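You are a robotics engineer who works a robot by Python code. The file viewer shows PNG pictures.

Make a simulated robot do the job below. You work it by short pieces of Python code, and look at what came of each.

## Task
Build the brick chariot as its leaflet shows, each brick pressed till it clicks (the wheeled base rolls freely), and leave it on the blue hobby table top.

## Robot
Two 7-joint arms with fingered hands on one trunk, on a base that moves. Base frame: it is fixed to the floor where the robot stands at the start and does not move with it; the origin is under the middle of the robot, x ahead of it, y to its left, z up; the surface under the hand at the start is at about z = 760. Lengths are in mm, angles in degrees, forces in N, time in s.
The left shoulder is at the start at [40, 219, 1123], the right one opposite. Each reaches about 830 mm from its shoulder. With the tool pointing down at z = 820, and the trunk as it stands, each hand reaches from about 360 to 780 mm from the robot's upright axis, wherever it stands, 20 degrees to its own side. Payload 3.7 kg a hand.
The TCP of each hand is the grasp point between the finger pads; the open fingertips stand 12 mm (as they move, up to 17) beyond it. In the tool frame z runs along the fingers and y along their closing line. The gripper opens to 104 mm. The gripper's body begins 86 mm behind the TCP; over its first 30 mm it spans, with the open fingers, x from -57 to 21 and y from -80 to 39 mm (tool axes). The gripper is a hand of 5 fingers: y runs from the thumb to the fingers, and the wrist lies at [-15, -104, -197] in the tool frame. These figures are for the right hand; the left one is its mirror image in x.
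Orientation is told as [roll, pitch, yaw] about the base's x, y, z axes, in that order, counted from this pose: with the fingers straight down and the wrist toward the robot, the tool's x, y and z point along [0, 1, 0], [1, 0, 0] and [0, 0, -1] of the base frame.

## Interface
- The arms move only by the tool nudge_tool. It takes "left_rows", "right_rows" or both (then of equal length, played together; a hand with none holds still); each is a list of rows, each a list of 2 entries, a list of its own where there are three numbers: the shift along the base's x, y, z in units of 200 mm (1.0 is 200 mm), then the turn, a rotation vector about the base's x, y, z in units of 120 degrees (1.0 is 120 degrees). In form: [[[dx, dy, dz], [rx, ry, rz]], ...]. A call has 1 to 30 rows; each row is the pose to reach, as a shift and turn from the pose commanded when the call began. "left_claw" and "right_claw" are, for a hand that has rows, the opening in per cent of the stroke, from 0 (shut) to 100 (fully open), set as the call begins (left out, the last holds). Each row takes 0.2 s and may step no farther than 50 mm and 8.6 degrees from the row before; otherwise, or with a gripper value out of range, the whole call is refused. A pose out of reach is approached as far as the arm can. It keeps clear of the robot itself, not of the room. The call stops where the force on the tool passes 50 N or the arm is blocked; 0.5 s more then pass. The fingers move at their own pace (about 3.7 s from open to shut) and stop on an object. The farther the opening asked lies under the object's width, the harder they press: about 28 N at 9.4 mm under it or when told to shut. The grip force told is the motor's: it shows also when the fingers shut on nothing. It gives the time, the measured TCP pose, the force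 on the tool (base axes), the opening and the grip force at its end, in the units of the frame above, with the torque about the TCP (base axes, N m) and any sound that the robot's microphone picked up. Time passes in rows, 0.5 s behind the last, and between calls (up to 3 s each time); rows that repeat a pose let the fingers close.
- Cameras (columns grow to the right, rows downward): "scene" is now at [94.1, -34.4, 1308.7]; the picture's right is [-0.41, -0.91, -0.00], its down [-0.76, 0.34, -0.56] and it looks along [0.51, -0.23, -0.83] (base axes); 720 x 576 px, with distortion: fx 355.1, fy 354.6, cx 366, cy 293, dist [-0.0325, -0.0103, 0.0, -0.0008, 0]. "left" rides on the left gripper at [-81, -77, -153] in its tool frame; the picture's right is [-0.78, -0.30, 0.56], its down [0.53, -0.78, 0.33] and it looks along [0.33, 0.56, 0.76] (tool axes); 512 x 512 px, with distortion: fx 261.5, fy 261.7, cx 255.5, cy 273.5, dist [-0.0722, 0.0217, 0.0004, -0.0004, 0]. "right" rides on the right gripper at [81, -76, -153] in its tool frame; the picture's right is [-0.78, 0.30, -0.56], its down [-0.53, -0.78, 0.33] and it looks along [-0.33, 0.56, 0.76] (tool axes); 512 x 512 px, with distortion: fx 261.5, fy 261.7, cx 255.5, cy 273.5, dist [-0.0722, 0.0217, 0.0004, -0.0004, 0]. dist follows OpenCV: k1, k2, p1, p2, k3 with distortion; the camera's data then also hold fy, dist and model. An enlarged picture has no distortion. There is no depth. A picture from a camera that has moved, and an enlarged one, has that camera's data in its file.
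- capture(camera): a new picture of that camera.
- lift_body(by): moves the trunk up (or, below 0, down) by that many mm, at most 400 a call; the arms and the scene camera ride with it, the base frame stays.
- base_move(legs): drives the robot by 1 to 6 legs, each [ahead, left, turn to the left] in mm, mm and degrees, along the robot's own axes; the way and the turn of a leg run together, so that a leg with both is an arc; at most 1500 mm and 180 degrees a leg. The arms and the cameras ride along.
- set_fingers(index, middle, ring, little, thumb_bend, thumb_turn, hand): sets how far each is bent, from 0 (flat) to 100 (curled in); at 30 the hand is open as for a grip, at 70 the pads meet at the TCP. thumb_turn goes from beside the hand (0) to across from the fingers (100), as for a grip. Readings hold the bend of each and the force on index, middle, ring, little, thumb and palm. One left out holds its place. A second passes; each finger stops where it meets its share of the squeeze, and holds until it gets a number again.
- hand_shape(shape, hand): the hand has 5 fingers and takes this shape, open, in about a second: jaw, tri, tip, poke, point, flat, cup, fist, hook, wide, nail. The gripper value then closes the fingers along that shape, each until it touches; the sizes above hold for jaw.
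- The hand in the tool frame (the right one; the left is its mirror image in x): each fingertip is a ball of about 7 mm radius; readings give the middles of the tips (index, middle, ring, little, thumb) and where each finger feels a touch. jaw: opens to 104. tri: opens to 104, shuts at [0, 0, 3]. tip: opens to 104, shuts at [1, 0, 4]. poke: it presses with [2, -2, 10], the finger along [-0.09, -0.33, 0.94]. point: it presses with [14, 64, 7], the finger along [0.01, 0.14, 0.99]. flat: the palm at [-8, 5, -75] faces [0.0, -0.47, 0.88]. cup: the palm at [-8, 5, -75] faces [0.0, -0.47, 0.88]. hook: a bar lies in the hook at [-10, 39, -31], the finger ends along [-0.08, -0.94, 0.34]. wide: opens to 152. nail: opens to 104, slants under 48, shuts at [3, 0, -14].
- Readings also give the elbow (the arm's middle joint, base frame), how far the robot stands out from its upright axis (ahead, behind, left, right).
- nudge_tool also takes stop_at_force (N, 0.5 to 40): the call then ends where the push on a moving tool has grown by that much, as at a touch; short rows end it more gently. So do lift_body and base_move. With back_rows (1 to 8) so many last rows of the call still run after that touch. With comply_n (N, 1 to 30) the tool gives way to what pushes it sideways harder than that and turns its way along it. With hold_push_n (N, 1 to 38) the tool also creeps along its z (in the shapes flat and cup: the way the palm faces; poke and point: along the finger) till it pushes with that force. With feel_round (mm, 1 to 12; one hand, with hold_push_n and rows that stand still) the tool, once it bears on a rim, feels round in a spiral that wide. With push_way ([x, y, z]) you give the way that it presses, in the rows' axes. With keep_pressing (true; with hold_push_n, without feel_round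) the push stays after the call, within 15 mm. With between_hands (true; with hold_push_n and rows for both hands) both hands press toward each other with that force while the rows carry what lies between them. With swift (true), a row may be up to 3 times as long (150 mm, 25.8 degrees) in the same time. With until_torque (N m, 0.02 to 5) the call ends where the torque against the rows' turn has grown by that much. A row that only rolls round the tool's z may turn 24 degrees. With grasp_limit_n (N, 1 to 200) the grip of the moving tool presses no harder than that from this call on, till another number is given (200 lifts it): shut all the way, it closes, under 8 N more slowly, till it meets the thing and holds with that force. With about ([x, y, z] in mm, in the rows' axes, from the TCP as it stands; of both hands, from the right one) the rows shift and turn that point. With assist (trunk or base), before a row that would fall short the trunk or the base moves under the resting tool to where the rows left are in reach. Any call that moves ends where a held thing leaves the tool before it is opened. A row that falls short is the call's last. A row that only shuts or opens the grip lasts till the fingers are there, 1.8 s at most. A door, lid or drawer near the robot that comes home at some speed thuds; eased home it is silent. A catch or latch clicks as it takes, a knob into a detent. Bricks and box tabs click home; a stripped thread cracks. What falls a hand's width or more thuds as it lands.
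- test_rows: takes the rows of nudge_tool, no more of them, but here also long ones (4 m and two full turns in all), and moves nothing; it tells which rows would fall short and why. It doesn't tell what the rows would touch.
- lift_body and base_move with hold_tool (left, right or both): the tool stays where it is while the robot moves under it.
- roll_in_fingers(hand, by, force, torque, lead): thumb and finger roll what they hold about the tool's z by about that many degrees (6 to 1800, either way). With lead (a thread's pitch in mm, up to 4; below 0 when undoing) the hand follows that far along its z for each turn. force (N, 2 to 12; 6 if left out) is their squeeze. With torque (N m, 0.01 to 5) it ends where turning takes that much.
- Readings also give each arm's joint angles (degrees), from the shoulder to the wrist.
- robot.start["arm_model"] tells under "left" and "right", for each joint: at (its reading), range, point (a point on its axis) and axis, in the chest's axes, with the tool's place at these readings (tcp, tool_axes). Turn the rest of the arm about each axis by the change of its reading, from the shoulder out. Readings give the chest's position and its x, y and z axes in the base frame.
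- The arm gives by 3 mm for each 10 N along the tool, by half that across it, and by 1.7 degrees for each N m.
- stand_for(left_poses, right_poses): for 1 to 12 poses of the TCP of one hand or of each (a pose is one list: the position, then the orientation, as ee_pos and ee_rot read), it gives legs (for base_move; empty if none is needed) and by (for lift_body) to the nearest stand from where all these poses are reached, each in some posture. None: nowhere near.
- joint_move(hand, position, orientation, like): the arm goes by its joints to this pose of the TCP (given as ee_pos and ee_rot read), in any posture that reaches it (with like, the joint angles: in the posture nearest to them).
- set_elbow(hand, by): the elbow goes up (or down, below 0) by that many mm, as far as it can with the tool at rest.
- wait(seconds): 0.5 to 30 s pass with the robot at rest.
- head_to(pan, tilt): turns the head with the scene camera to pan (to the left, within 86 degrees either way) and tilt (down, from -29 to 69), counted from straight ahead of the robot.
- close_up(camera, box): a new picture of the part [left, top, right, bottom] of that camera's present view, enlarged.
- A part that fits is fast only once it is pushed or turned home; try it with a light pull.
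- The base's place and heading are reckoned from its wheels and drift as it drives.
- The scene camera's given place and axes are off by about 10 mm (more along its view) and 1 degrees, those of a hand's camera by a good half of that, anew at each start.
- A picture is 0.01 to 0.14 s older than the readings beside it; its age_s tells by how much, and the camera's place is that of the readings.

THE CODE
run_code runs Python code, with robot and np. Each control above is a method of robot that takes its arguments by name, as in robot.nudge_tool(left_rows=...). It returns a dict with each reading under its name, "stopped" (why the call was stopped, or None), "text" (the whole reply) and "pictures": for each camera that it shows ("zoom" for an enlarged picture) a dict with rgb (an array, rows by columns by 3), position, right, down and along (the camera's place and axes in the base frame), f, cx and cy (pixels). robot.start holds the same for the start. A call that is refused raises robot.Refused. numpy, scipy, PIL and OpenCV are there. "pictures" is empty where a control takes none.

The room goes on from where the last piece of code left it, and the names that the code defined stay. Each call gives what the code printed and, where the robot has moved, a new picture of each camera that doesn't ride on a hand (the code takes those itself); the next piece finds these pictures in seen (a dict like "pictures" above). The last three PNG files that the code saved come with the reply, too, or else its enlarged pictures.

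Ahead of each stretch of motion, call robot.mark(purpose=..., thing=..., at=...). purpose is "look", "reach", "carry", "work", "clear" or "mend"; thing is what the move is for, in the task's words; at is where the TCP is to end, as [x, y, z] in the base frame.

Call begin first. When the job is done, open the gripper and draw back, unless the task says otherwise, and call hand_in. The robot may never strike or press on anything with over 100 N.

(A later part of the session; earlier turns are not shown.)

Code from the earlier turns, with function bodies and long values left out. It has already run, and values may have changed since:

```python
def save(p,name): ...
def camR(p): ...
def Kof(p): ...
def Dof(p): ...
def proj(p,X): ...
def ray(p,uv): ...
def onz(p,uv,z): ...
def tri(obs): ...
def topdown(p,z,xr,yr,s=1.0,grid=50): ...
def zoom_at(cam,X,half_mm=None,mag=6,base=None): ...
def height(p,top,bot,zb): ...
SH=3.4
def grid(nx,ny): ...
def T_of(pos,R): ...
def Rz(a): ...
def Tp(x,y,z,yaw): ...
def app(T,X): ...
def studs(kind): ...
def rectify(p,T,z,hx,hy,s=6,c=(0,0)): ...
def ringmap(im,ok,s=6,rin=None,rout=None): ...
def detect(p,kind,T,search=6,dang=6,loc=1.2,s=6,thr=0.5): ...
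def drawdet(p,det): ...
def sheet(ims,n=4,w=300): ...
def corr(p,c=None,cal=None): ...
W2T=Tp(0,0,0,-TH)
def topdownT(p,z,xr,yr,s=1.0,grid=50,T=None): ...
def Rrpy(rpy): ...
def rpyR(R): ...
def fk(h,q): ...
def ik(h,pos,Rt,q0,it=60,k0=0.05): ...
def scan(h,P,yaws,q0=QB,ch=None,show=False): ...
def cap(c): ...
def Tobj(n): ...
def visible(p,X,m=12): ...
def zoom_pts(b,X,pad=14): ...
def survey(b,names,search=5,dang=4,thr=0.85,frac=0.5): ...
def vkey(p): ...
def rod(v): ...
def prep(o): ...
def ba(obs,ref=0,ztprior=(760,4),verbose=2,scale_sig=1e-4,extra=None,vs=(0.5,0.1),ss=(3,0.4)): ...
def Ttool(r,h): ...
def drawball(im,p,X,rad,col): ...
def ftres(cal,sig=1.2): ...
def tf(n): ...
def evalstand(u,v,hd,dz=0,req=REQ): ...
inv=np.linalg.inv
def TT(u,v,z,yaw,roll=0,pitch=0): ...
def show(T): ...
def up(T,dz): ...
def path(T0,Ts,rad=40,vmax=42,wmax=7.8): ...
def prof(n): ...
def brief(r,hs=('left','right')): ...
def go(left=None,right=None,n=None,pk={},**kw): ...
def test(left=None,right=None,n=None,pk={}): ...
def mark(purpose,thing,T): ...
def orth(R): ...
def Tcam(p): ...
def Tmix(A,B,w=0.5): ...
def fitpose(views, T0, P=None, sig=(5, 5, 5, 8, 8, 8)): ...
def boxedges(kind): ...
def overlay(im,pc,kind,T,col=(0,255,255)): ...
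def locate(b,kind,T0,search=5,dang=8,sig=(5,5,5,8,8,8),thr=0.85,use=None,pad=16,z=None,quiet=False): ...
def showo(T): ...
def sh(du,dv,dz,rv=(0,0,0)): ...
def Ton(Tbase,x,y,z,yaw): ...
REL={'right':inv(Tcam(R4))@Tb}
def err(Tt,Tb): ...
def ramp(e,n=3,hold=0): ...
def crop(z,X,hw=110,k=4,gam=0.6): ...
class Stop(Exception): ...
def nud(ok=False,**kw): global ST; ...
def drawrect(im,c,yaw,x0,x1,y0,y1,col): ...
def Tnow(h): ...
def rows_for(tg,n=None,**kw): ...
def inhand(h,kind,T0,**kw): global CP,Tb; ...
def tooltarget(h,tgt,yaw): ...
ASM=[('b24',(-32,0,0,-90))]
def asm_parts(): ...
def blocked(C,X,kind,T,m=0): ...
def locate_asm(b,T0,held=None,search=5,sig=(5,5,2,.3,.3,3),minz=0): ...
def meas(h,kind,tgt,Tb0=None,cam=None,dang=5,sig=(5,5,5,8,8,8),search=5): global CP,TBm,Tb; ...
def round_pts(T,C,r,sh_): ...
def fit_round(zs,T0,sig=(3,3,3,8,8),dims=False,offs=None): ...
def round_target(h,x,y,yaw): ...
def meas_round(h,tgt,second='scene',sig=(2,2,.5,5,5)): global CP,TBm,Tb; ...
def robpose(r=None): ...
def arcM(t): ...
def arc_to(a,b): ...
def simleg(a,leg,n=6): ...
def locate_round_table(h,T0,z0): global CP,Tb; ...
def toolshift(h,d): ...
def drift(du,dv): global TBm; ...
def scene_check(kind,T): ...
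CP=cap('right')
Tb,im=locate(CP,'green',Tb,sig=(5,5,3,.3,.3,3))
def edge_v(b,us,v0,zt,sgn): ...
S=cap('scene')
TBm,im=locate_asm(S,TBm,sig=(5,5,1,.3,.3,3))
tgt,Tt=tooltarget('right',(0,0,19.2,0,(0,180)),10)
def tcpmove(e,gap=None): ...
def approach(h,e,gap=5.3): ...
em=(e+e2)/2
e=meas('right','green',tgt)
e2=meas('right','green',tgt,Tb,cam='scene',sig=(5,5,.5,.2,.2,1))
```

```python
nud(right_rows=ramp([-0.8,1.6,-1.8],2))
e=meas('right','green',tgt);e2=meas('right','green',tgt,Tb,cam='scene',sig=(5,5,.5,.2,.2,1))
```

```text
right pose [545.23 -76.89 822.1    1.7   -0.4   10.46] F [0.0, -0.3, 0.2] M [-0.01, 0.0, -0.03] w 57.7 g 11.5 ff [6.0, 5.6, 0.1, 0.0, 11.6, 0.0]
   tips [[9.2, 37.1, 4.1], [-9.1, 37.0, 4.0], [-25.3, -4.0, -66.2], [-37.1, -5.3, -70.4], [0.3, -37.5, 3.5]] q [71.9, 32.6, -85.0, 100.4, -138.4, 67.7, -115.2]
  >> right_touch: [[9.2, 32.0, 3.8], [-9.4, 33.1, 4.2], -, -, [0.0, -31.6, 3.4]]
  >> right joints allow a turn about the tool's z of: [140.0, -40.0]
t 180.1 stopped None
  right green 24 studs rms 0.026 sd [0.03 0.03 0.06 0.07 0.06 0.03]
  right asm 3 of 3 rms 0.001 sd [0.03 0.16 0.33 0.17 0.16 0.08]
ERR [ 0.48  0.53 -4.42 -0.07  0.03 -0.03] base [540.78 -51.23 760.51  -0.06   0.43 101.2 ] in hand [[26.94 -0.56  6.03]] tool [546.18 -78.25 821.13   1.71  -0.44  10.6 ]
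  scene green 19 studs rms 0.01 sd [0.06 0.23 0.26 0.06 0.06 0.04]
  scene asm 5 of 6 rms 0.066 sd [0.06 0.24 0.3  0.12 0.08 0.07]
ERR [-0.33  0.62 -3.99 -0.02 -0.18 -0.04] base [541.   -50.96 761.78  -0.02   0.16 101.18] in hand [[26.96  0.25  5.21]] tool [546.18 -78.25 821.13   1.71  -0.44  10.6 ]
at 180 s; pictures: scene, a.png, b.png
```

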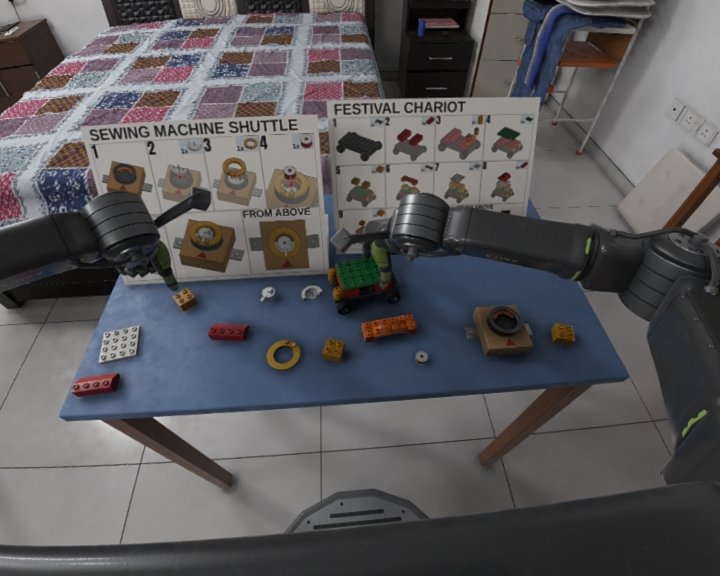

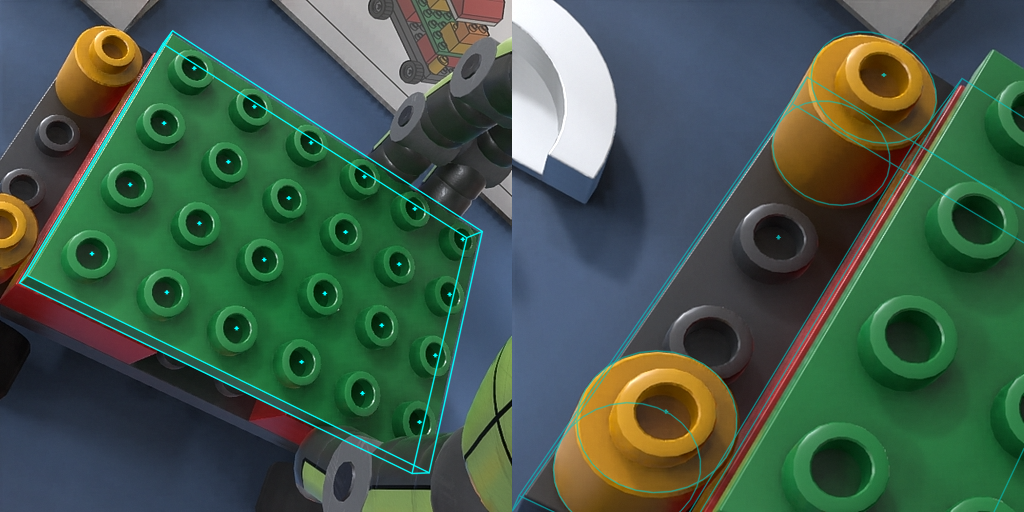

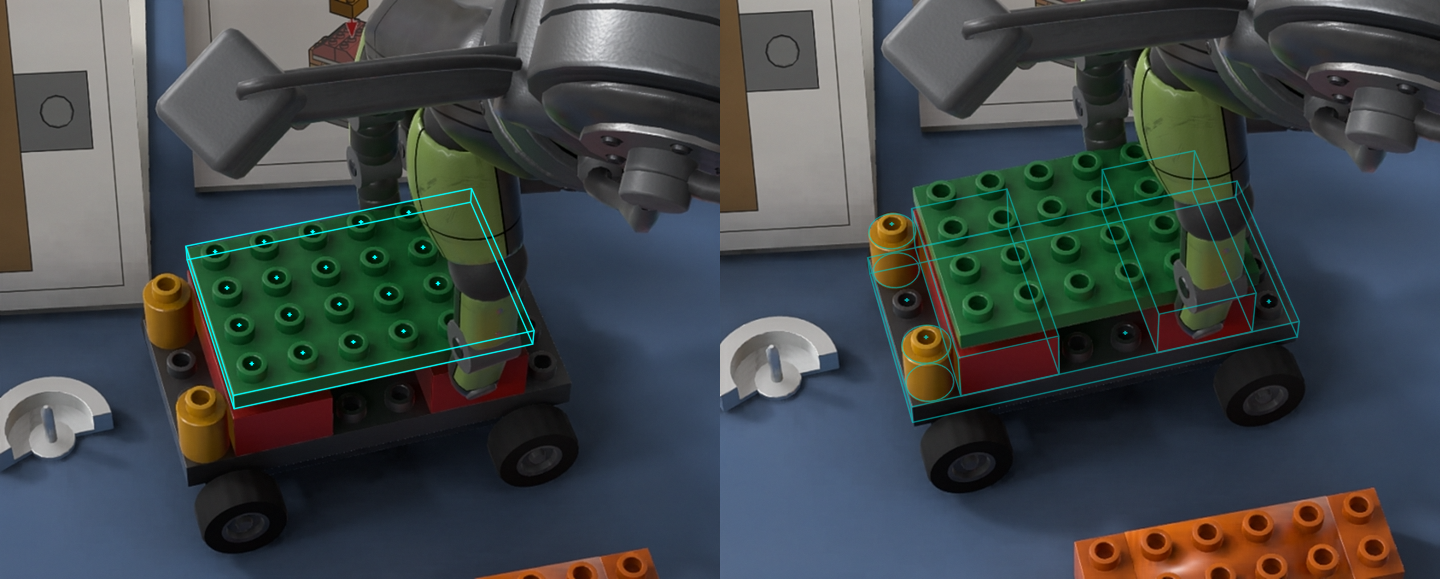

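```python
mark('work','green plate',Tt)
nud(right_rows=[sh(-0.1,0.5,-0.3)]*5,hold_push_n=12,push_way=[0,0,-1])
e=meas('right','green',tgt);e2=meas('right','green',tgt,Tb,cam='scene',sig=(5,5,.5,.2,.2,1))
```

```text
right pose [546.85 -76.11 816.4    2.2   -1.1   10.36] F [0.4, -0.5, 9.9] M [-0.01, 0.0, 0.02] w 57.5 g 11.9 ff [6.2, 5.5, 0.0, 0.0, 11.9, 0.1]
   tips [[8.7, 36.5, 4.0], [-9.3, 35.2, 3.7], [-25.3, -4.0, -66.2], [-37.1, -5.3, -70.4], [0.3, -37.5, 3.5]] q [71.1, 32.4, -85.1, 99.8, -139.7, 66.5, -114.5]
  >> left_mean force: [0.15, 0.18, -0.14]
  >> right_mean force: [-0.65, 0.14, 9.46]
  >> right_touch: [[8.2, 31.1, 3.0], [-9.1, 30.4, 2.9], -, -, [0.3, -32.1, 3.9]]
  >> right joints allow a turn about the tool's z of: [140.0, -40.0]
t 181.4 stopped None
  right green 24 studs rms 0.042 sd [0.03 0.03 0.06 0.07 0.06 0.03]
  right asm 3 of 3 rms 0.007 sd [0.03 0.16 0.33 0.17 0.16 0.08]
ERR [-0.5  -0.14 -2.2  -0.43  0.24  0.03] base [539.87 -50.19 761.78   0.07   0.5  101.03] in hand [[27.15 -1.37  3.04]] tool [547.08 -76.66 816.98   2.2   -1.09  10.5 ]
  scene green 19 studs rms 0.083 sd [0.06 0.23 0.26 0.06 0.06 0.04]
  scene asm 4 of 6 rms 0.033 sd [0.05 0.24 0.29 0.11 0.08 0.07]
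ERR [-1.09 -0.1  -1.98 -0.36  0.06  0.03] base [540.84 -49.52 761.7    0.03   0.17 100.94] in hand [[27.56 -0.01  3.39]] tool [547.08 -76.66 816.98   2.2   -1.09  10.5 ]
at 181 s; pictures: scene, a.png, b.png
```

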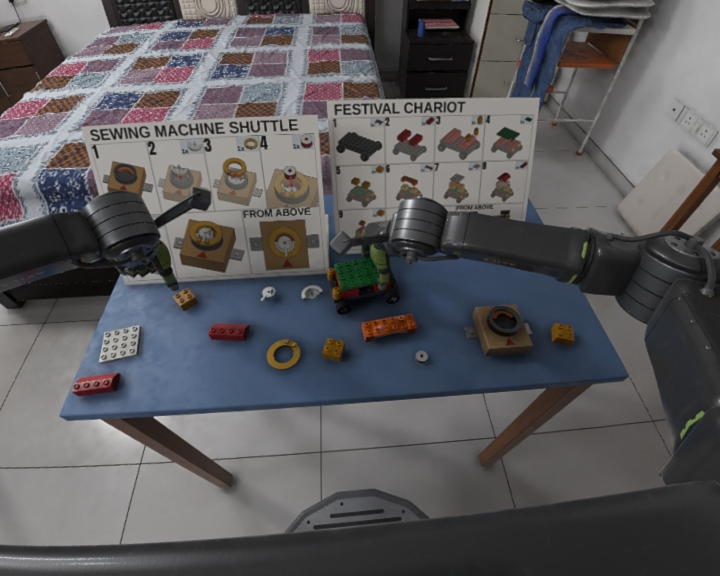

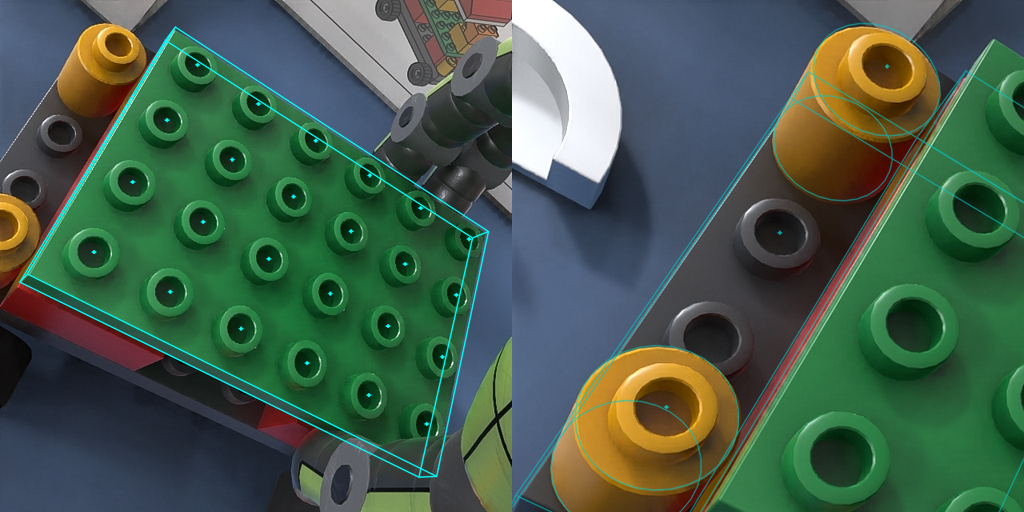

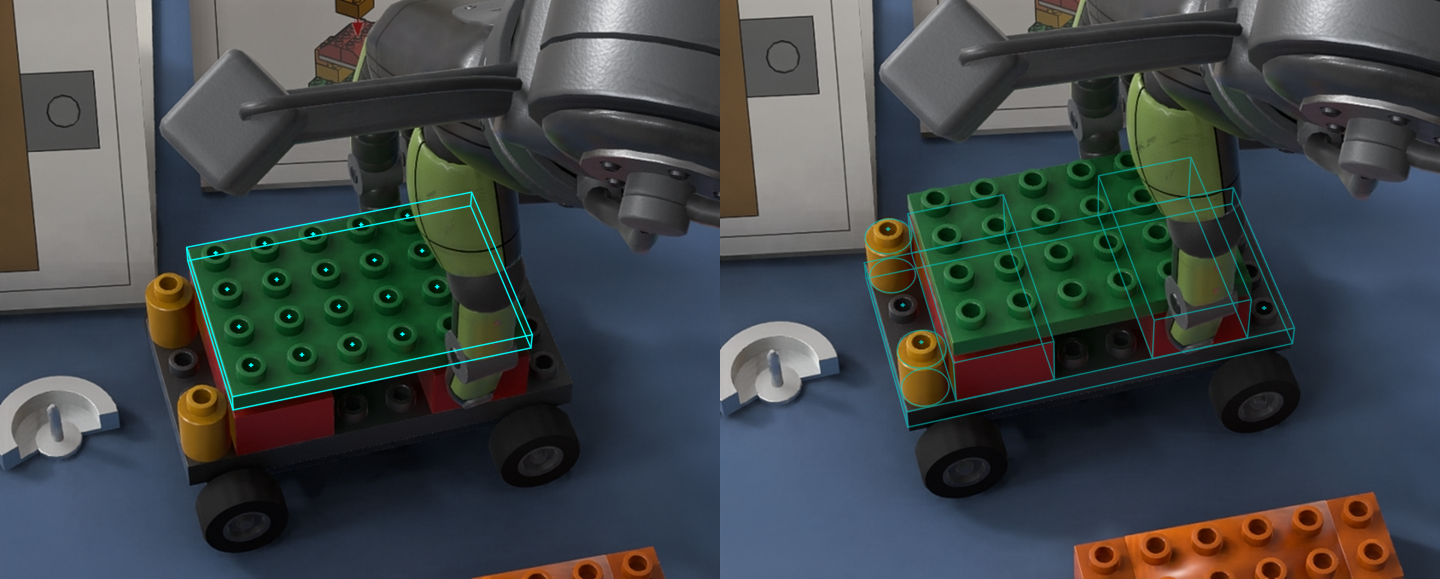

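```python
nud(ok=True,right_rows=[sh(-0.5,-0.3,4),sh(-0.8,-0.5,6.5),sh(-0.8,-0.5,6.5)],right_claw=72,grasp_limit_n=200)
e=meas('right','green',tgt,Tb);e2=meas('right','green',tgt,Tb,cam='scene',sig=(5,5,.5,.2,.2,1))
```

```text
right pose [544.62 -78.55 816.3    2.1   -0.7   10.36] F [0.1, 0.2, 0.2] M [0.01, 0.01, -0.01] w 75.3 g 0.0 ff [0.0, 0.1, 0.0, 0.0, 0.0, 0.2]
   tips [[8.5, 45.2, 4.3], [-9.0, 45.1, 4.6], [-24.8, -6.2, -60.5], [-35.8, -8.4, -65.8], [0.2, -45.8, 2.9]] q [71.3, 32.7, -85.1, 100.4, -139.2, 67.1, -114.5]
  >> right joints allow a turn about the tool's z of: [140.0, -40.0]
t 182.5 stopped None
  right green 24 studs rms 0.015 sd [0.02 0.03 0.06 0.07 0.06 0.03]
  right asm 3 of 3 rms 0.007 sd [0.03 0.16 0.33 0.17 0.16 0.08]
ERR [-0.59 -0.15 -2.19 -0.31  0.33  0.01] base [540.72 -51.78 762.17  -0.08   0.41 100.86] in hand [[27.48  1.02  3.1 ]] tool [545.62 -78.87 817.47   1.98  -0.65  10.38]
  scene green 19 studs rms 0.046 sd [0.06 0.24 0.27 0.06 0.06 0.04]
  scene asm 4 of 6 rms 0.032 sd [0.05 0.24 0.29 0.11 0.08 0.06]
ERR [-1.16 -0.07 -1.88 -0.35  0.05  0.01] base [540.81 -50.74 762.03   0.01   0.15 100.9 ] in hand [[28.25  1.59  3.59]] tool [545.62 -78.87 817.47   1.98  -0.65  10.38]
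at 182 s; pictures: scene, a.png, b.png
```

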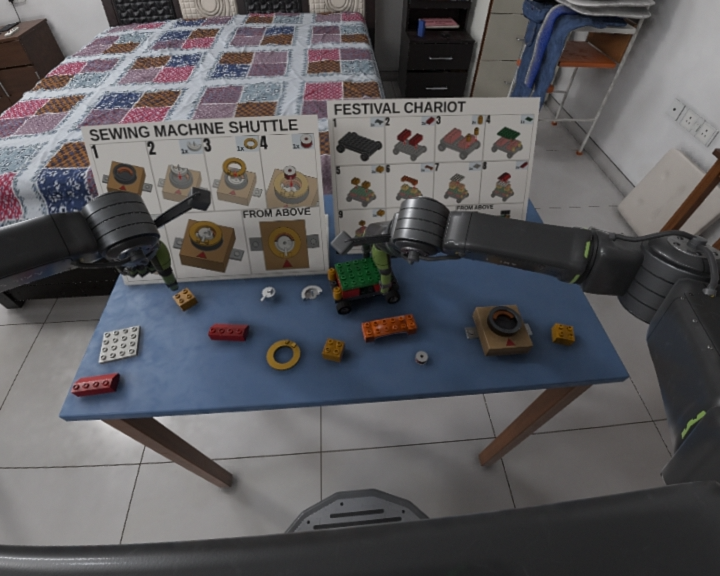

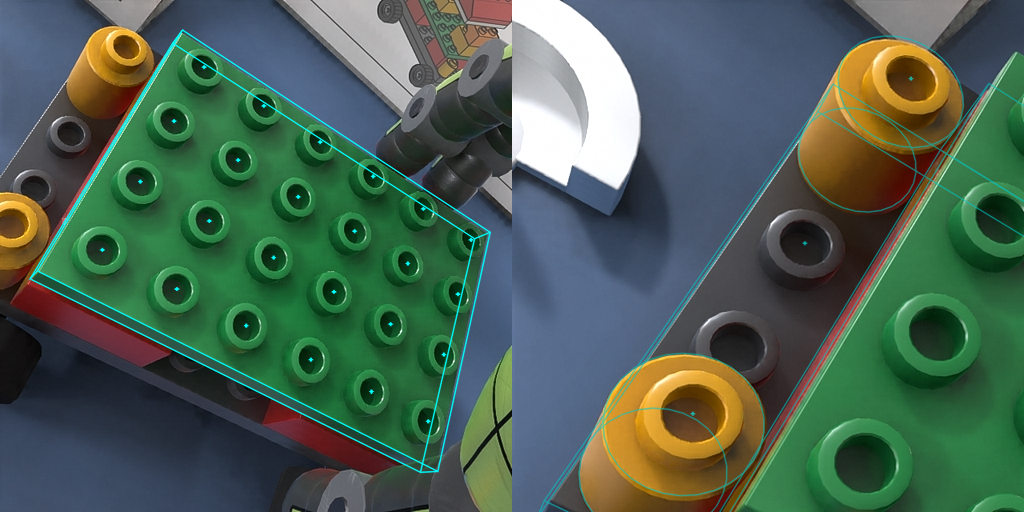

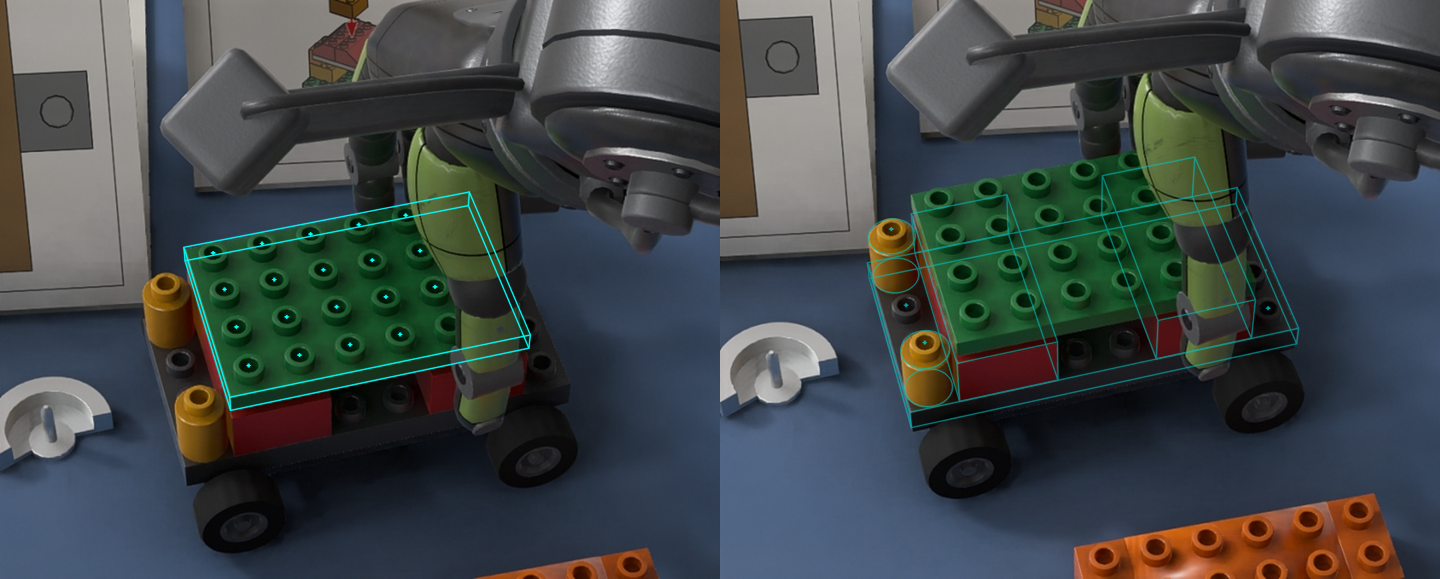

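```python
def press_pose(T,x,y,ztop,yaw,pitch=-0.0):
    P=app(W2T@T,[x,y,ztop+SH+12.4])[0];return TT(P[0],P[1],P[2],yaw,0,pitch)
yw=showo(Tb)[5]-90
Tpr=press_pose(Tb,-31,-1,6.4,yw)
mark('work','green plate',Tpr)
nud(right_rows=ramp([0,-1,25,-1,0,0],3))
R=rows_for({'right':[up(Tpr,5)]},4);R['right_rows']+=R['right_rows'][-1:]*4
nud(**R,right_claw=16)
e=meas('right','green',tgt,Tb)
```

```text
right pose [545.4  -79.64 842.7    1.3   -0.5   10.36] F [-1.0, 0.0, 0.2] M [-0.05, 0.0, -0.05] w 74.3 g 0.1 ff [0.0, 0.1, 0.0, 0.0, 0.0, 0.0]
   tips [[9.3, 43.4, 4.0], [-8.8, 44.0, 3.7], [-24.8, -7.1, -56.3], [-37.1, -7.6, -61.3], [0.2, -45.8, 2.9]] q [74.1, 32.8, -84.1, 101.6, -136.3, 70.2, -115.5]
  >> right joints allow a turn about the tool's z of: [140.0, -40.0]
t 183.5 stopped None
right pose [547.79 -81.24 841.1   -0.1    0.2   10.76] F [-0.2, 0.5, 0.2] M [-0.02, -0.05, -0.02] w 14.7 g 0.1 ff [0.0, 0.0, 0.1, 0.1, 0.0, 0.0]
   tips [[9.7, 15.1, 3.7], [-8.9, 15.5, 3.6], [-24.8, -7.1, -56.3], [-37.1, -7.6, -61.3], [-0.8, -16.6, 2.3]] q [74.7, 32.1, -84.6, 100.6, -135.8, 70.8, -116.8]
  >> left_mean force: [-0.31, 0.01, 0.05]
  >> right_mean force: [0.1, 0.25, -0.08]
  >> right joints allow a turn about the tool's z of: [140.0, -40.0]
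t 185.4 stopped None
  right green 20 studs rms 0.015 sd [0.03 0.04 0.08 0.09 0.08 0.03]
  right asm 3 of 3 rms 0.002 sd [0.03 0.14 0.35 0.17 0.16 0.08]
ERR [-0.5  -0.15 -2.16 -0.37  0.27 -0.01] base [539.11 -51.7  760.98  -0.05   0.48 100.94] in hand [[30.86 -0.9  26.97]] tool [546.82 -81.54 841.18  -0.19   0.22  10.87]
at 185 s; pictures: scene, a.png
```

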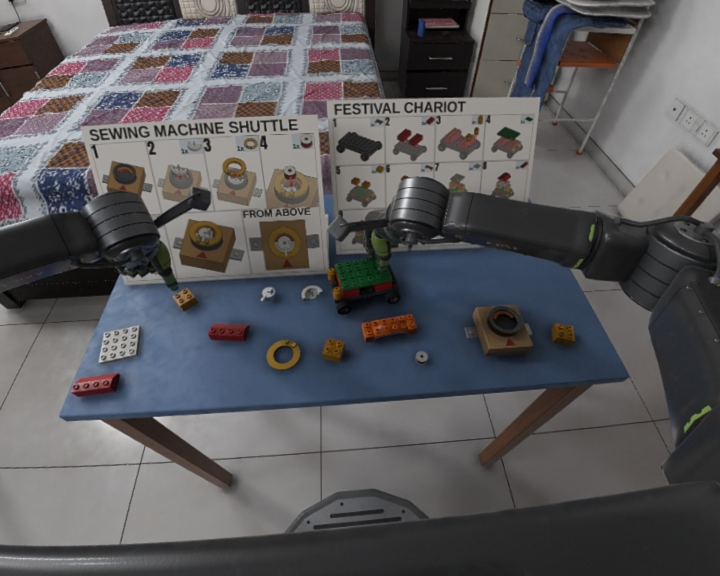

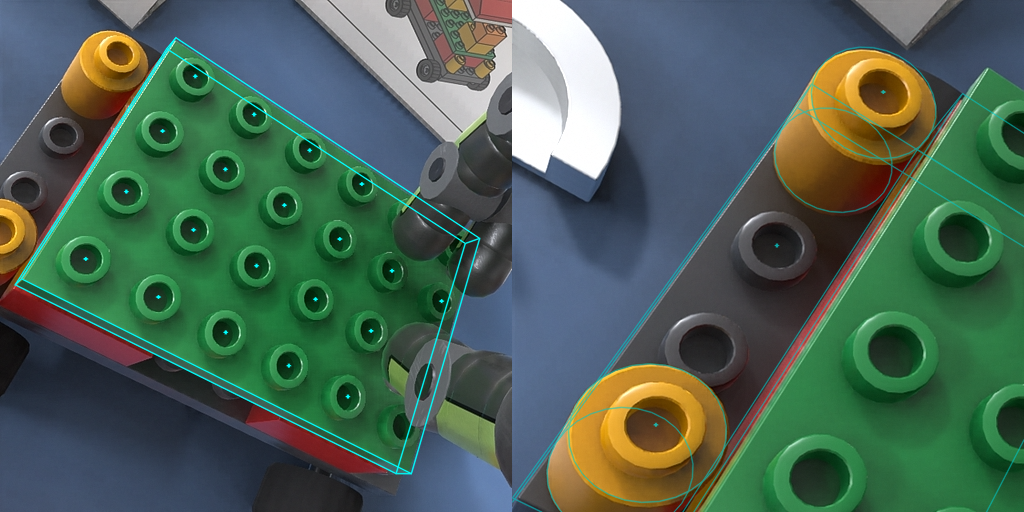

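```python
nud(ok=True,right_rows=[sh(-0.5,-0.8,-1)]*8,hold_push_n=37,push_way=[0,0,-1])
e=meas('right','green',tgt,Tb,search=7);print(showo(Tb))
```

```text
right pose [548.01 -78.12 830.3    0.5   -1.    11.16] F [-6.6, 1.2, 38.0] M [0.17, 0.36, 0.06] w 15.2 g 0.1 ff [7.8, 5.8, 0.1, 0.0, 26.9, 0.0]
   tips [[9.2, 13.9, 3.8], [-8.4, 14.2, 3.8], [-24.8, -7.1, -56.3], [-37.1, -7.6, -61.3], [-0.8, -16.6, 2.3]] q [73.1, 31.7, -85.2, 99.3, -137.9, 68.3, -116.5]
  >> left_mean force: [0.23, 0.04, 0.29]
  >> right_mean force: [-3.35, 0.58, 25.58]
  >> right_touch: [[7.3, 15.7, 9.0], [-8.5, 15.0, 8.8], -, -, [3.9, -19.6, 11.9]]
  >> right joints allow a turn about the tool's z of: [140.0, -40.0]
t 187.5 stopped None
  right green 19 studs rms 0.041 sd [0.03 0.04 0.08 0.09 0.08 0.04]
  right asm 3 of 3 rms 0.001 sd [0.03 0.15 0.34 0.17 0.16 0.08]
ERR [-0.53 -0.18 -0.71 -2.56  0.11  0.03] base [540.92 -46.42 762.08  -0.06   0.45 100.89] in hand [[31.93 -1.68 17.82]] tool [549.39 -77.34 831.44   0.29  -0.99  11.14]
[541.86 -46.19 813.76   2.5    0.34 100.88]
at 188 s; pictures: scene, a.png
```

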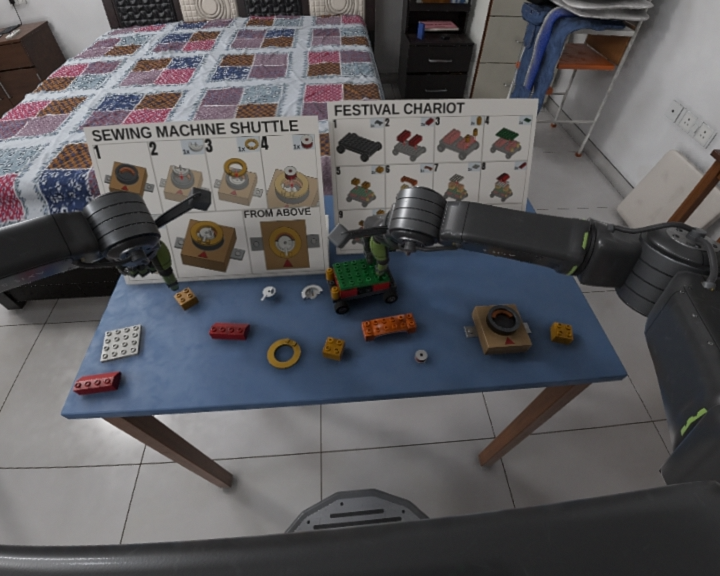

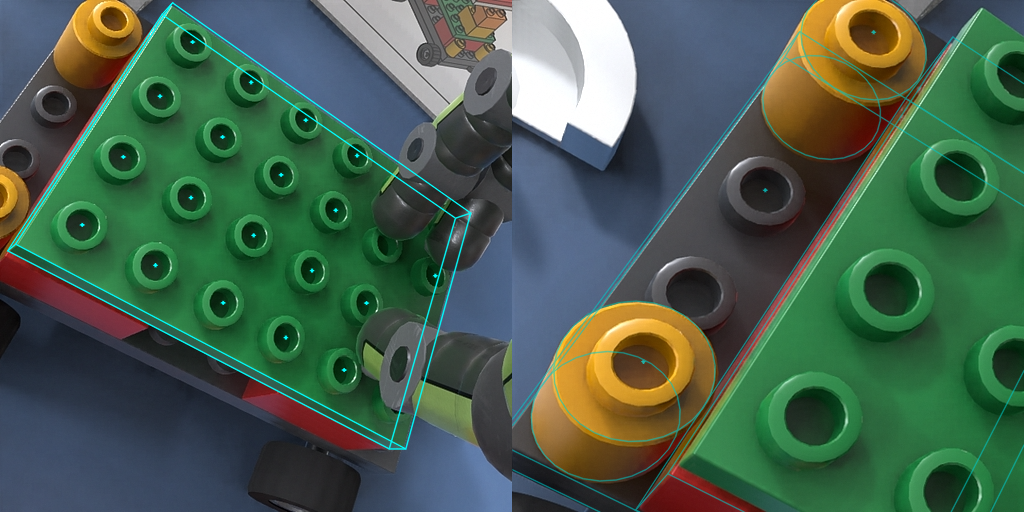

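```python
d=toolshift('right',[63,-1,0]);d[2]=0
mark('work','green plate',press_pose(Tb,31,-1,6.4,yw))
nud(right_rows=[sh(0,0,16),sh(0,0,32),sh(0,0,39)]+[sh(*(d*k+[0,0,40])) for k in(.05,.35,.72,.94,1)])
e=meas('right','green',tgt,Tb,search=7);print(showo(Tb))
```

```text
right pose [533.62 -20.53 847.5   -0.3    0.1   10.86] F [1.1, 0.4, 0.1] M [0.02, 0.0, 0.0] w 16.2 g 0.1 ff [0.0, 0.0, 0.0, 0.1, 0.0, 0.0]
   tips [[8.5, 16.5, 3.6], [-9.2, 15.7, 3.6], [-24.8, -7.1, -56.3], [-37.1, -7.6, -61.3], [-0.8, -16.6, 2.3]] q [75.6, 23.0, -85.5, 99.0, -137.6, 76.0, -111.2]
  >> right joints allow a turn about the tool's z of: [130.0, -40.0]
t 189.7 stopped None
  right green 9 studs rms 0.103 sd [0.16 0.11 0.23 0.16 0.14 0.05]
  right asm 4 of 4 rms 0.012 sd [0.11 0.12 0.31 0.14 0.14 0.1 ]
ERR [-0.36 -0.01 -1.19 -2.77 -0.18 -0.16] base [541.77 -49.72 762.23  -0.02   0.35 101.96] in hand [[-29.97   2.62  33.99]] tool [534.18 -20.6  848.24  -0.26   0.02  10.89]
[542.44 -49.69 814.39   2.76   0.54 102.14]
at 190 s; pictures: scene, a.png
```

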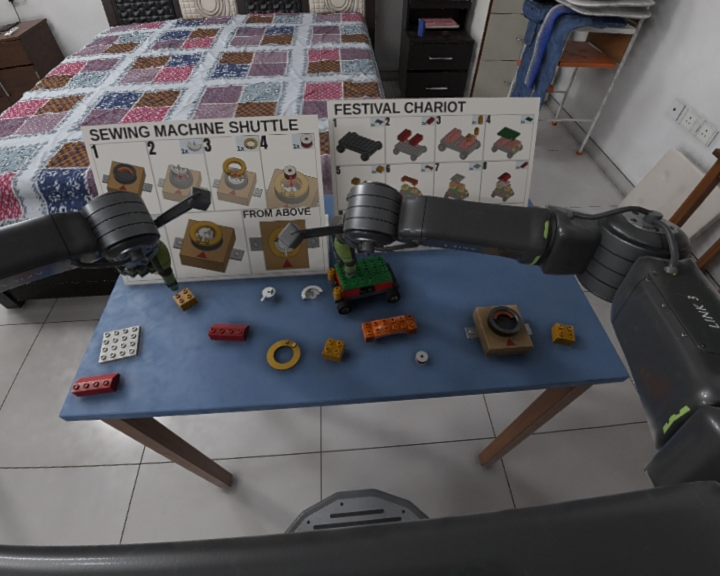

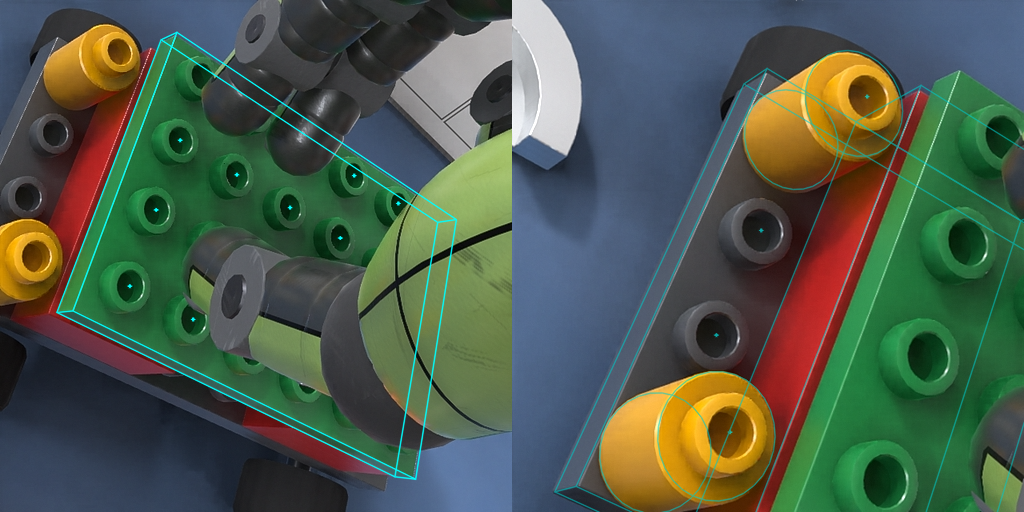

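```python
d=toolshift('right',[1,3.0,0]);d[2]=-7
nud(ok=True,right_rows=[sh(*d,(0,1.0,0))]*8,hold_push_n=37,push_way=[0,0,-1])
e=meas('right','green',tgt,Tb,search=7);print(showo(Tb))
```

```text
right pose [537.81 -14.46 830.     0.4   -0.5   11.26] F [-6.7, 1.0, 36.9] M [-0.05, 0.11, 0.06] w 17.4 g 0.0 ff [7.1, 17.6, 0.0, 0.0, 16.4, 0.0]
   tips [[8.0, 12.9, 3.2], [-9.6, 13.3, 1.8], [-24.8, -7.1, -56.3], [-37.1, -7.6, -61.3], [0.4, -16.6, 3.1]] q [73.7, 22.0, -86.5, 95.7, -139.4, 72.4, -111.5]
  >> left_mean force: [0.09, -0.11, -0.04]
  >> right_mean force: [-3.25, 0.69, 25.03]
  >> right_touch: [[8.3, 15.5, 7.3], [-9.6, 15.7, 8.0], -, -, [3.0, -19.5, 12.0]]
  >> right joints allow a turn about the tool's z of: [120.0, -40.0]
t 191.8 stopped None
  right green 5 studs rms 0.038 sd [0.42 0.3  0.61 0.48 0.36 0.1 ]
  right asm 4 of 5 rms 0.017 sd [0.12 0.12 0.3  0.14 0.14 0.1 ]
ERR [-2.12  1.62  3.03  0.28  1.82 -0.3 ] base [542.08 -48.39 761.52  -0.09   0.29 101.98] in hand [[-34.81  -1.42  20.42]] tool [538.91 -15.68 830.12   0.37  -0.55  11.26]
[544.47 -49.93 809.46  -0.37  -1.52 102.28]
at 192 s; pictures: scene, a.png
```

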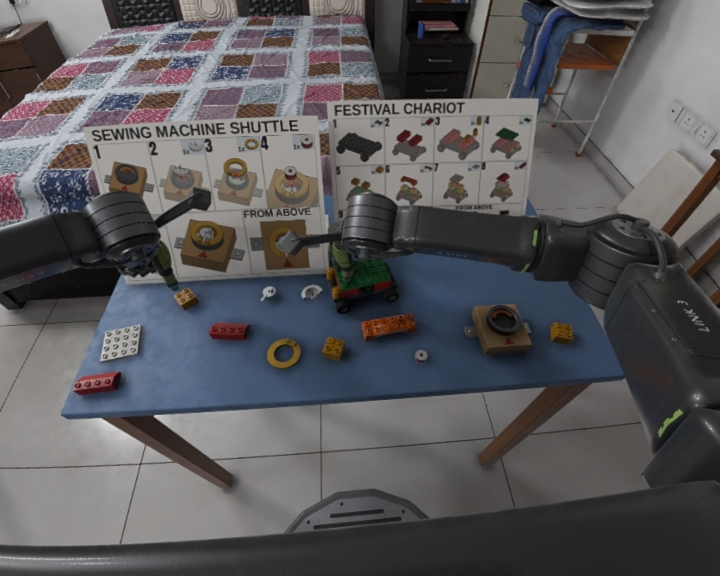

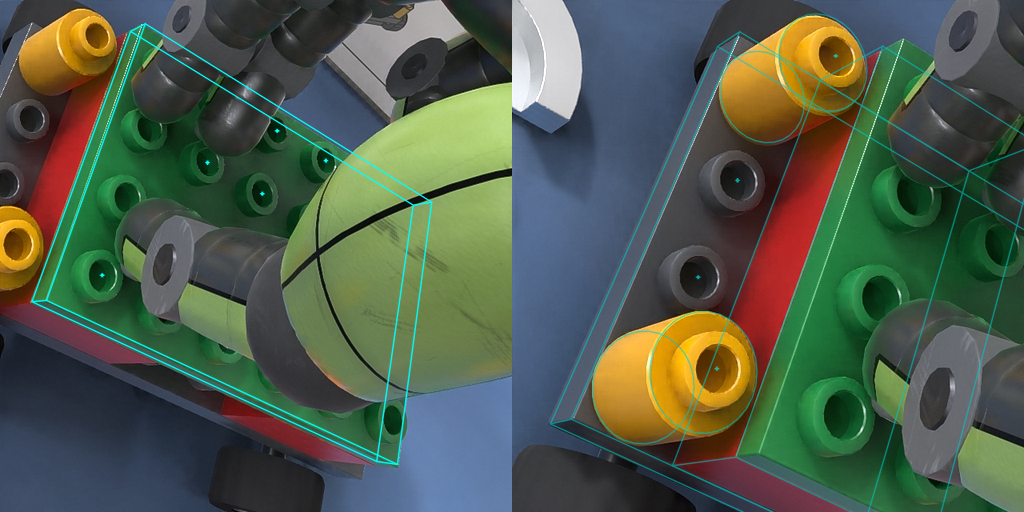

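```python
e2=meas('right','green',tgt,Ton(TBm,*tgt),cam='scene',sig=(5,5,2,3,3,2))
S=cap('scene');z=zoom_pts(S,Ton(TBm,*tgt)[:3,3],pad=30);save(crop(z,Ton(TBm,*tgt)[:3,3],230,2),'a.png')
```

```text
scene green 14 studs rms 0.025 sd [0.11 0.33 0.38 0.1  0.09 0.06]
  scene asm 5 of 6 rms 0.057 sd [0.07 0.26 0.32 0.11 0.09 0.07]
ERR [-0.84  0.08  0.78  0.48  0.17  0.09] base [541.87 -48.15 761.71  -0.01   0.13 102.02] in hand [[-32.8   -2.69  17.99]] tool [538.91 -15.68 830.12   0.37  -0.55  11.26]
at 192 s; pictures: b.png, a.png
```

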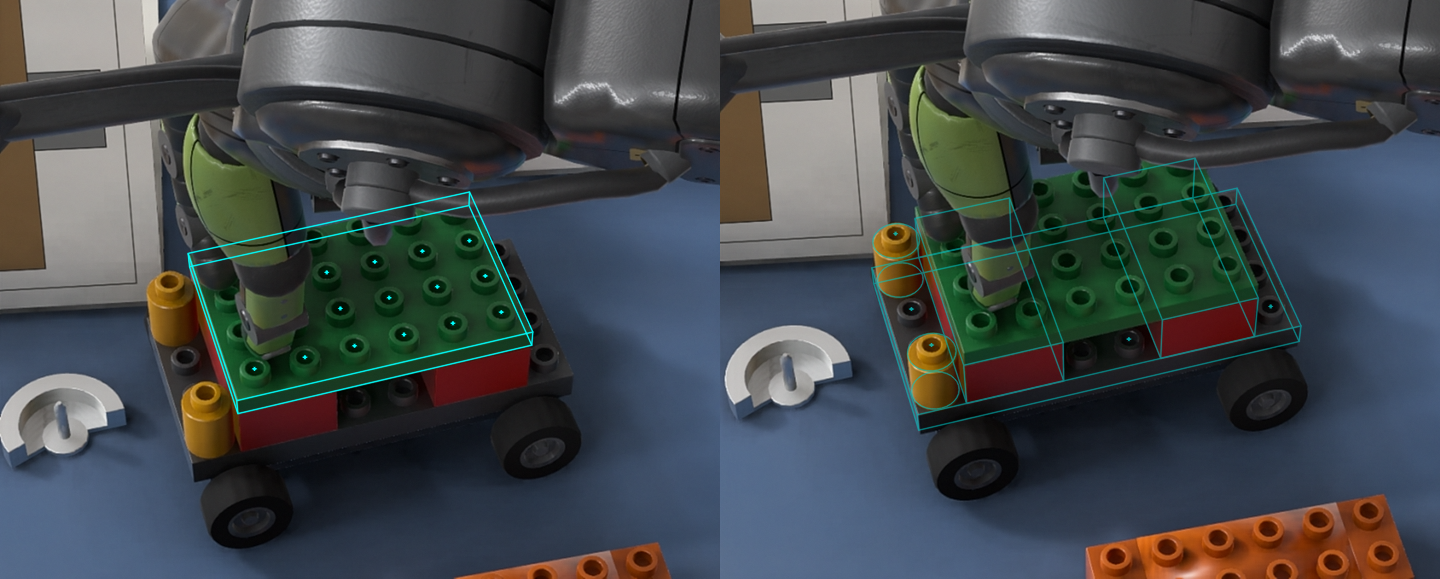

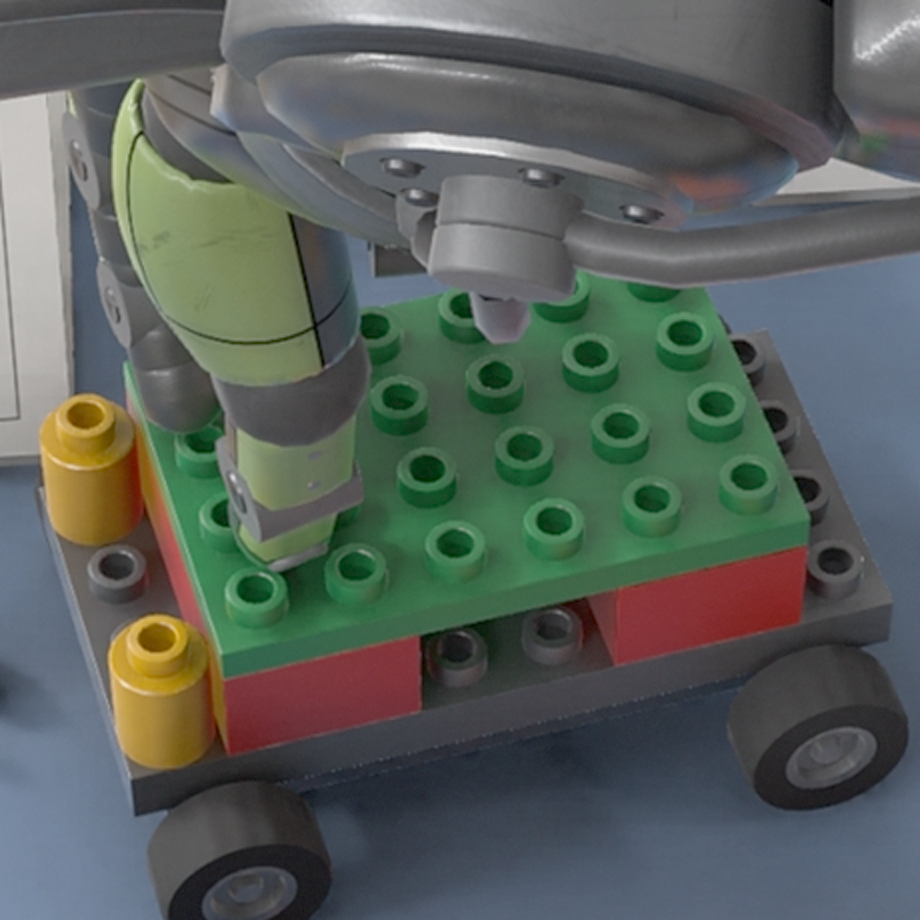

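```python
Tb=Ton(TBm,*tgt)
d=toolshift('right',[-63,0,0]);d[2]=0
mark('work','green plate',press_pose(Tb,-32,-1,6.4,yw))
nud(right_rows=[sh(0,0,16),sh(0,0,31),sh(0,0,36)]+[sh(*(d*k+[0,0,36])) for k in(.05,.35,.72,.94,1)])
e=meas('right','green',tgt,Tb,search=7);q=app(inv(Tcam(CP)),Tb[:3,3])[0]
d=toolshift('right',[q[0]-32,q[1]+1,0]);d[2]=-3;print(d)
assert abs(d[:2]).max()<6
nud(ok=True,right_rows=[sh(*d)]*8,hold_push_n=37,push_way=[0,0,-1])
e=meas('right','green',tgt,Tb,search=7);print(showo(Tb))
```

```text
right pose [548.59 -79.5  842.2   -0.     1.1   10.96] F [1.1, 0.7, 0.0] M [0.01, 0.0, 0.02] w 19.1 g 0.0 ff [0.0, 0.1, 0.1, 0.0, 0.0, 0.0]
   tips [[7.8, 15.5, 3.9], [-9.2, 15.9, 4.4], [-24.8, -7.1, -56.3], [-37.1, -7.6, -61.3], [0.4, -16.1, 2.9]] q [75.7, 31.7, -85.4, 99.5, -134.0, 70.4, -117.3]
  >> right joints allow a turn about the tool's z of: [140.0, -30.0]
t 193.9 stopped None
  right green 20 studs rms 0.012 sd [0.03 0.03 0.08 0.1  0.09 0.03]
  right asm 3 of 3 rms 0.003 sd [0.03 0.13 0.34 0.17 0.16 0.08]
ERR [-0.42 -0.12  0.82  0.37  0.49  0.  ] base [542.43 -50.45 761.21  -0.06   0.37 101.85] in hand [[31.53 -0.23 31.05]] tool [549.84 -81.   842.5   -0.17   0.95  10.86]
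[ 0.84 -0.32 -3.  ]
right pose [551.75 -77.21 828.4    0.3   -0.3   11.16] F [-3.7, 0.9, 35.7] M [0.03, 0.18, 0.03] w 19.9 g 4.6 ff [3.7, 15.6, 0.0, 0.0, 21.3, 0.0]
   tips [[8.7, 12.2, 1.8], [-9.1, 12.0, 1.9], [-26.1, -7.3, -61.4], [-35.0, -7.6, -66.9], [-0.2, -15.2, 1.4]] q [73.9, 31.1, -86.1, 97.7, -136.6, 67.6, -116.9]
  >> left_mean force: [0.01, -0.26, 0.21]
  >> right_mean force: [-1.81, 0.39, 21.48]
  >> right_touch: [[8.6, 12.7, 7.4], [-7.6, 14.4, 6.4], -, -, [3.7, -19.8, 11.2]]
  >> right joints allow a turn about the tool's z of: [130.0, -30.0]
  >> heard: click
t 195.6 stopped None
  right green 19 studs rms 0.043 sd [0.02 0.04 0.08 0.1  0.09 0.04]
  right asm 3 of 3 rms 0.005 sd [0.03 0.14 0.33 0.17 0.16 0.08]
ERR [-0.44 -0.11  1.08 -0.04  0.42  0.03] base [541.54 -45.61 761.19   0.05   0.39 102.04] in hand [[32.41 -3.93 17.94]] tool [552.37 -76.7  828.86   0.32  -0.39  11.18]
[542.33 -45.55 811.08   0.08  -0.03 102.01]
at 196 s; pictures: scene, a.png
```

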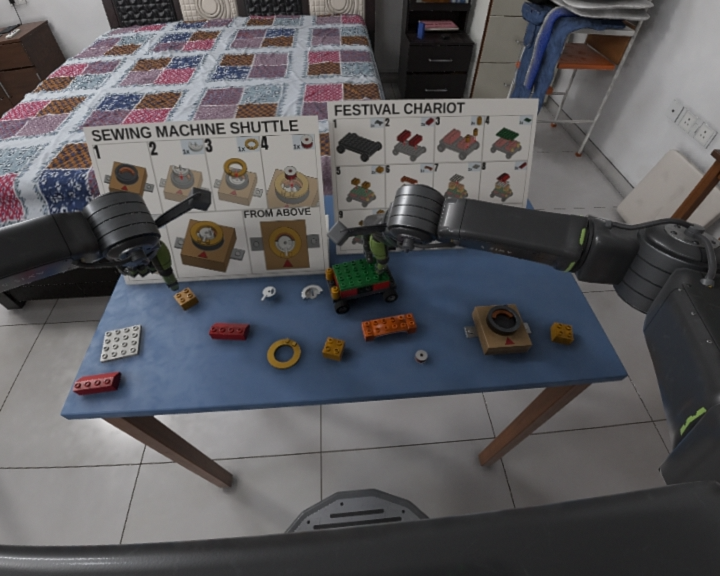

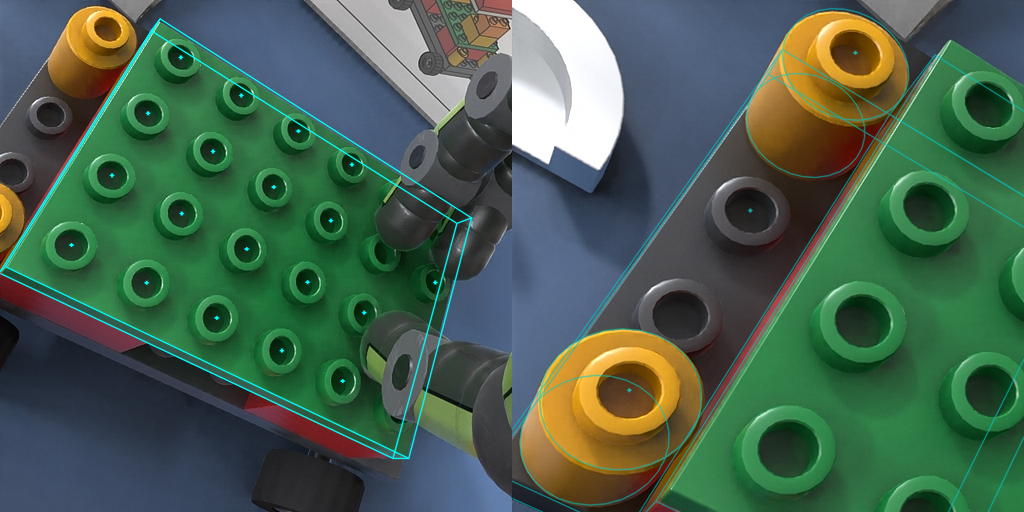

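```python
ASM.append(('green',tgt))
a=tf('yC');TGR=TT(a[0]+0.5,a[1],779.5,a[2]-90);a=tf('yA');TGL=TT(a[0],a[1],778.3,a[2])
mark('clear','green plate',up(Tnow('right'),20))
nud(right_rows=[sh(0,0,16),sh(0,0,32),sh(0,0,45)],right_claw=20)
mark('reach','two yellow bricks',TGL)
ST=robot.hand_shape(shape='tri',hand='left')
T0=Tnow('right')
go(right=[TT(520,-160,872,3),up(TGR,75),up(TGR,26)],left=[TT(a[0]-8,a[1]-6,825,a[2]),TT(a[0]-2,a[1]-1.5,804,a[2])],right_claw=44,left_claw=42,grasp_limit_n=200,pk=dict(vmax=38))
inhand('right','b22',Tobj('yC'),sig=(5,5,2,.3,.3,3));qR=REL['right'][:3,3].copy();TbR=Tb
inhand('left','b22',Tobj('yA'),sig=(5,5,2,.3,.3,3));qL=REL['left'][:3,3].copy();TbL=Tb
S=cap('scene');TBm,im=locate_asm(S,TBm,sig=(5,5,1,.3,.3,3),search=7);print(showo(TBm));save(im,'b.png')
```

```text
right pose [548.88 -79.16 850.6   -0.2    1.1   10.86] F [-0.7, 0.4, 0.0] M [0.0, 0.02, 0.02] w 20.4 g 0.0 ff [0.0, 0.1, 0.0, 0.1, 0.1, 0.0]
   tips [[8.7, 17.8, 4.4], [-9.2, 18.8, 4.2], [-24.8, -6.5, -56.0], [-37.6, -7.9, -62.0], [0.7, -17.3, 2.7]] q [76.7, 31.7, -85.1, 99.8, -133.1, 71.1, -117.5]
  >> right joints allow a turn about the tool's z of: [140.0, -30.0]
t 196.7 stopped None
left pose [538.65 296.02 803.2   -0.3   -0.1   39.36] F [-0.5, 0.4, -0.4] M [-0.01, 0.01, -0.01] w 42.7 g 0.1 ff [0.1, 0.0, 0.0, 0.1, 0.0, 0.0]
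   tips [[-8.9, 28.5, 3.7], [9.1, 28.7, 3.4], [24.7, -7.4, -55.1], [36.4, -7.9, -62.3], [-0.3, -29.4, 2.6]] q [82.3, 51.9, -101.8, 101.4, -136.8, 76.8, -79.4]
right pose [ 405.27 -411.93  805.      0.2    -0.1   -18.24] F [0.4, 0.0, 0.4] M [0.02, 0.04, -0.03] w 43.5 g 0.0 ff [0.0, 0.0, 0.0, 0.0, 0.0, 0.0]
   tips [[8.9, 30.3, 4.3], [-8.8, 29.4, 4.7], [-24.8, -6.5, -56.0], [-37.6, -7.9, -62.0], [0.2, -30.2, 2.8]] q [61.8, 89.2, -86.6, 124.2, -143.4, 53.8, -104.7]
  >> left joints allow a turn about the tool's z of: [60.0, -140.0]
  >> right joints allow a turn about the tool's z of: [310.0, -30.0]
t 201.5 stopped None
  right b22 4 studs rms 0.009 sd [0.22 0.18 0.43 0.25 0.25 0.15]
obj [ 402.49 -410.81  759.41   -0.04    0.08   71.77] tool [ 404.46 -413.57  804.72    0.1    -0.12  -18.35] in hand [ 1.92 -2.84 45.31]
  left b22 4 studs rms 0.013 sd [0.19 0.21 0.45 0.25 0.25 0.15]
obj [540.24 297.91 758.49   0.07  -0.01  39.32] tool [538.98 295.93 802.46  -0.27  -0.1   39.3 ] in hand [ 0.94  2.15 43.97]
  scene asm 28 of 30 rms 0.025 sd [0.04 0.13 0.15 0.05 0.04 0.03]
[543.23 -48.59 760.95  -0.02   0.08 101.92]
at 201 s; pictures: scene, a.png, b.png
```

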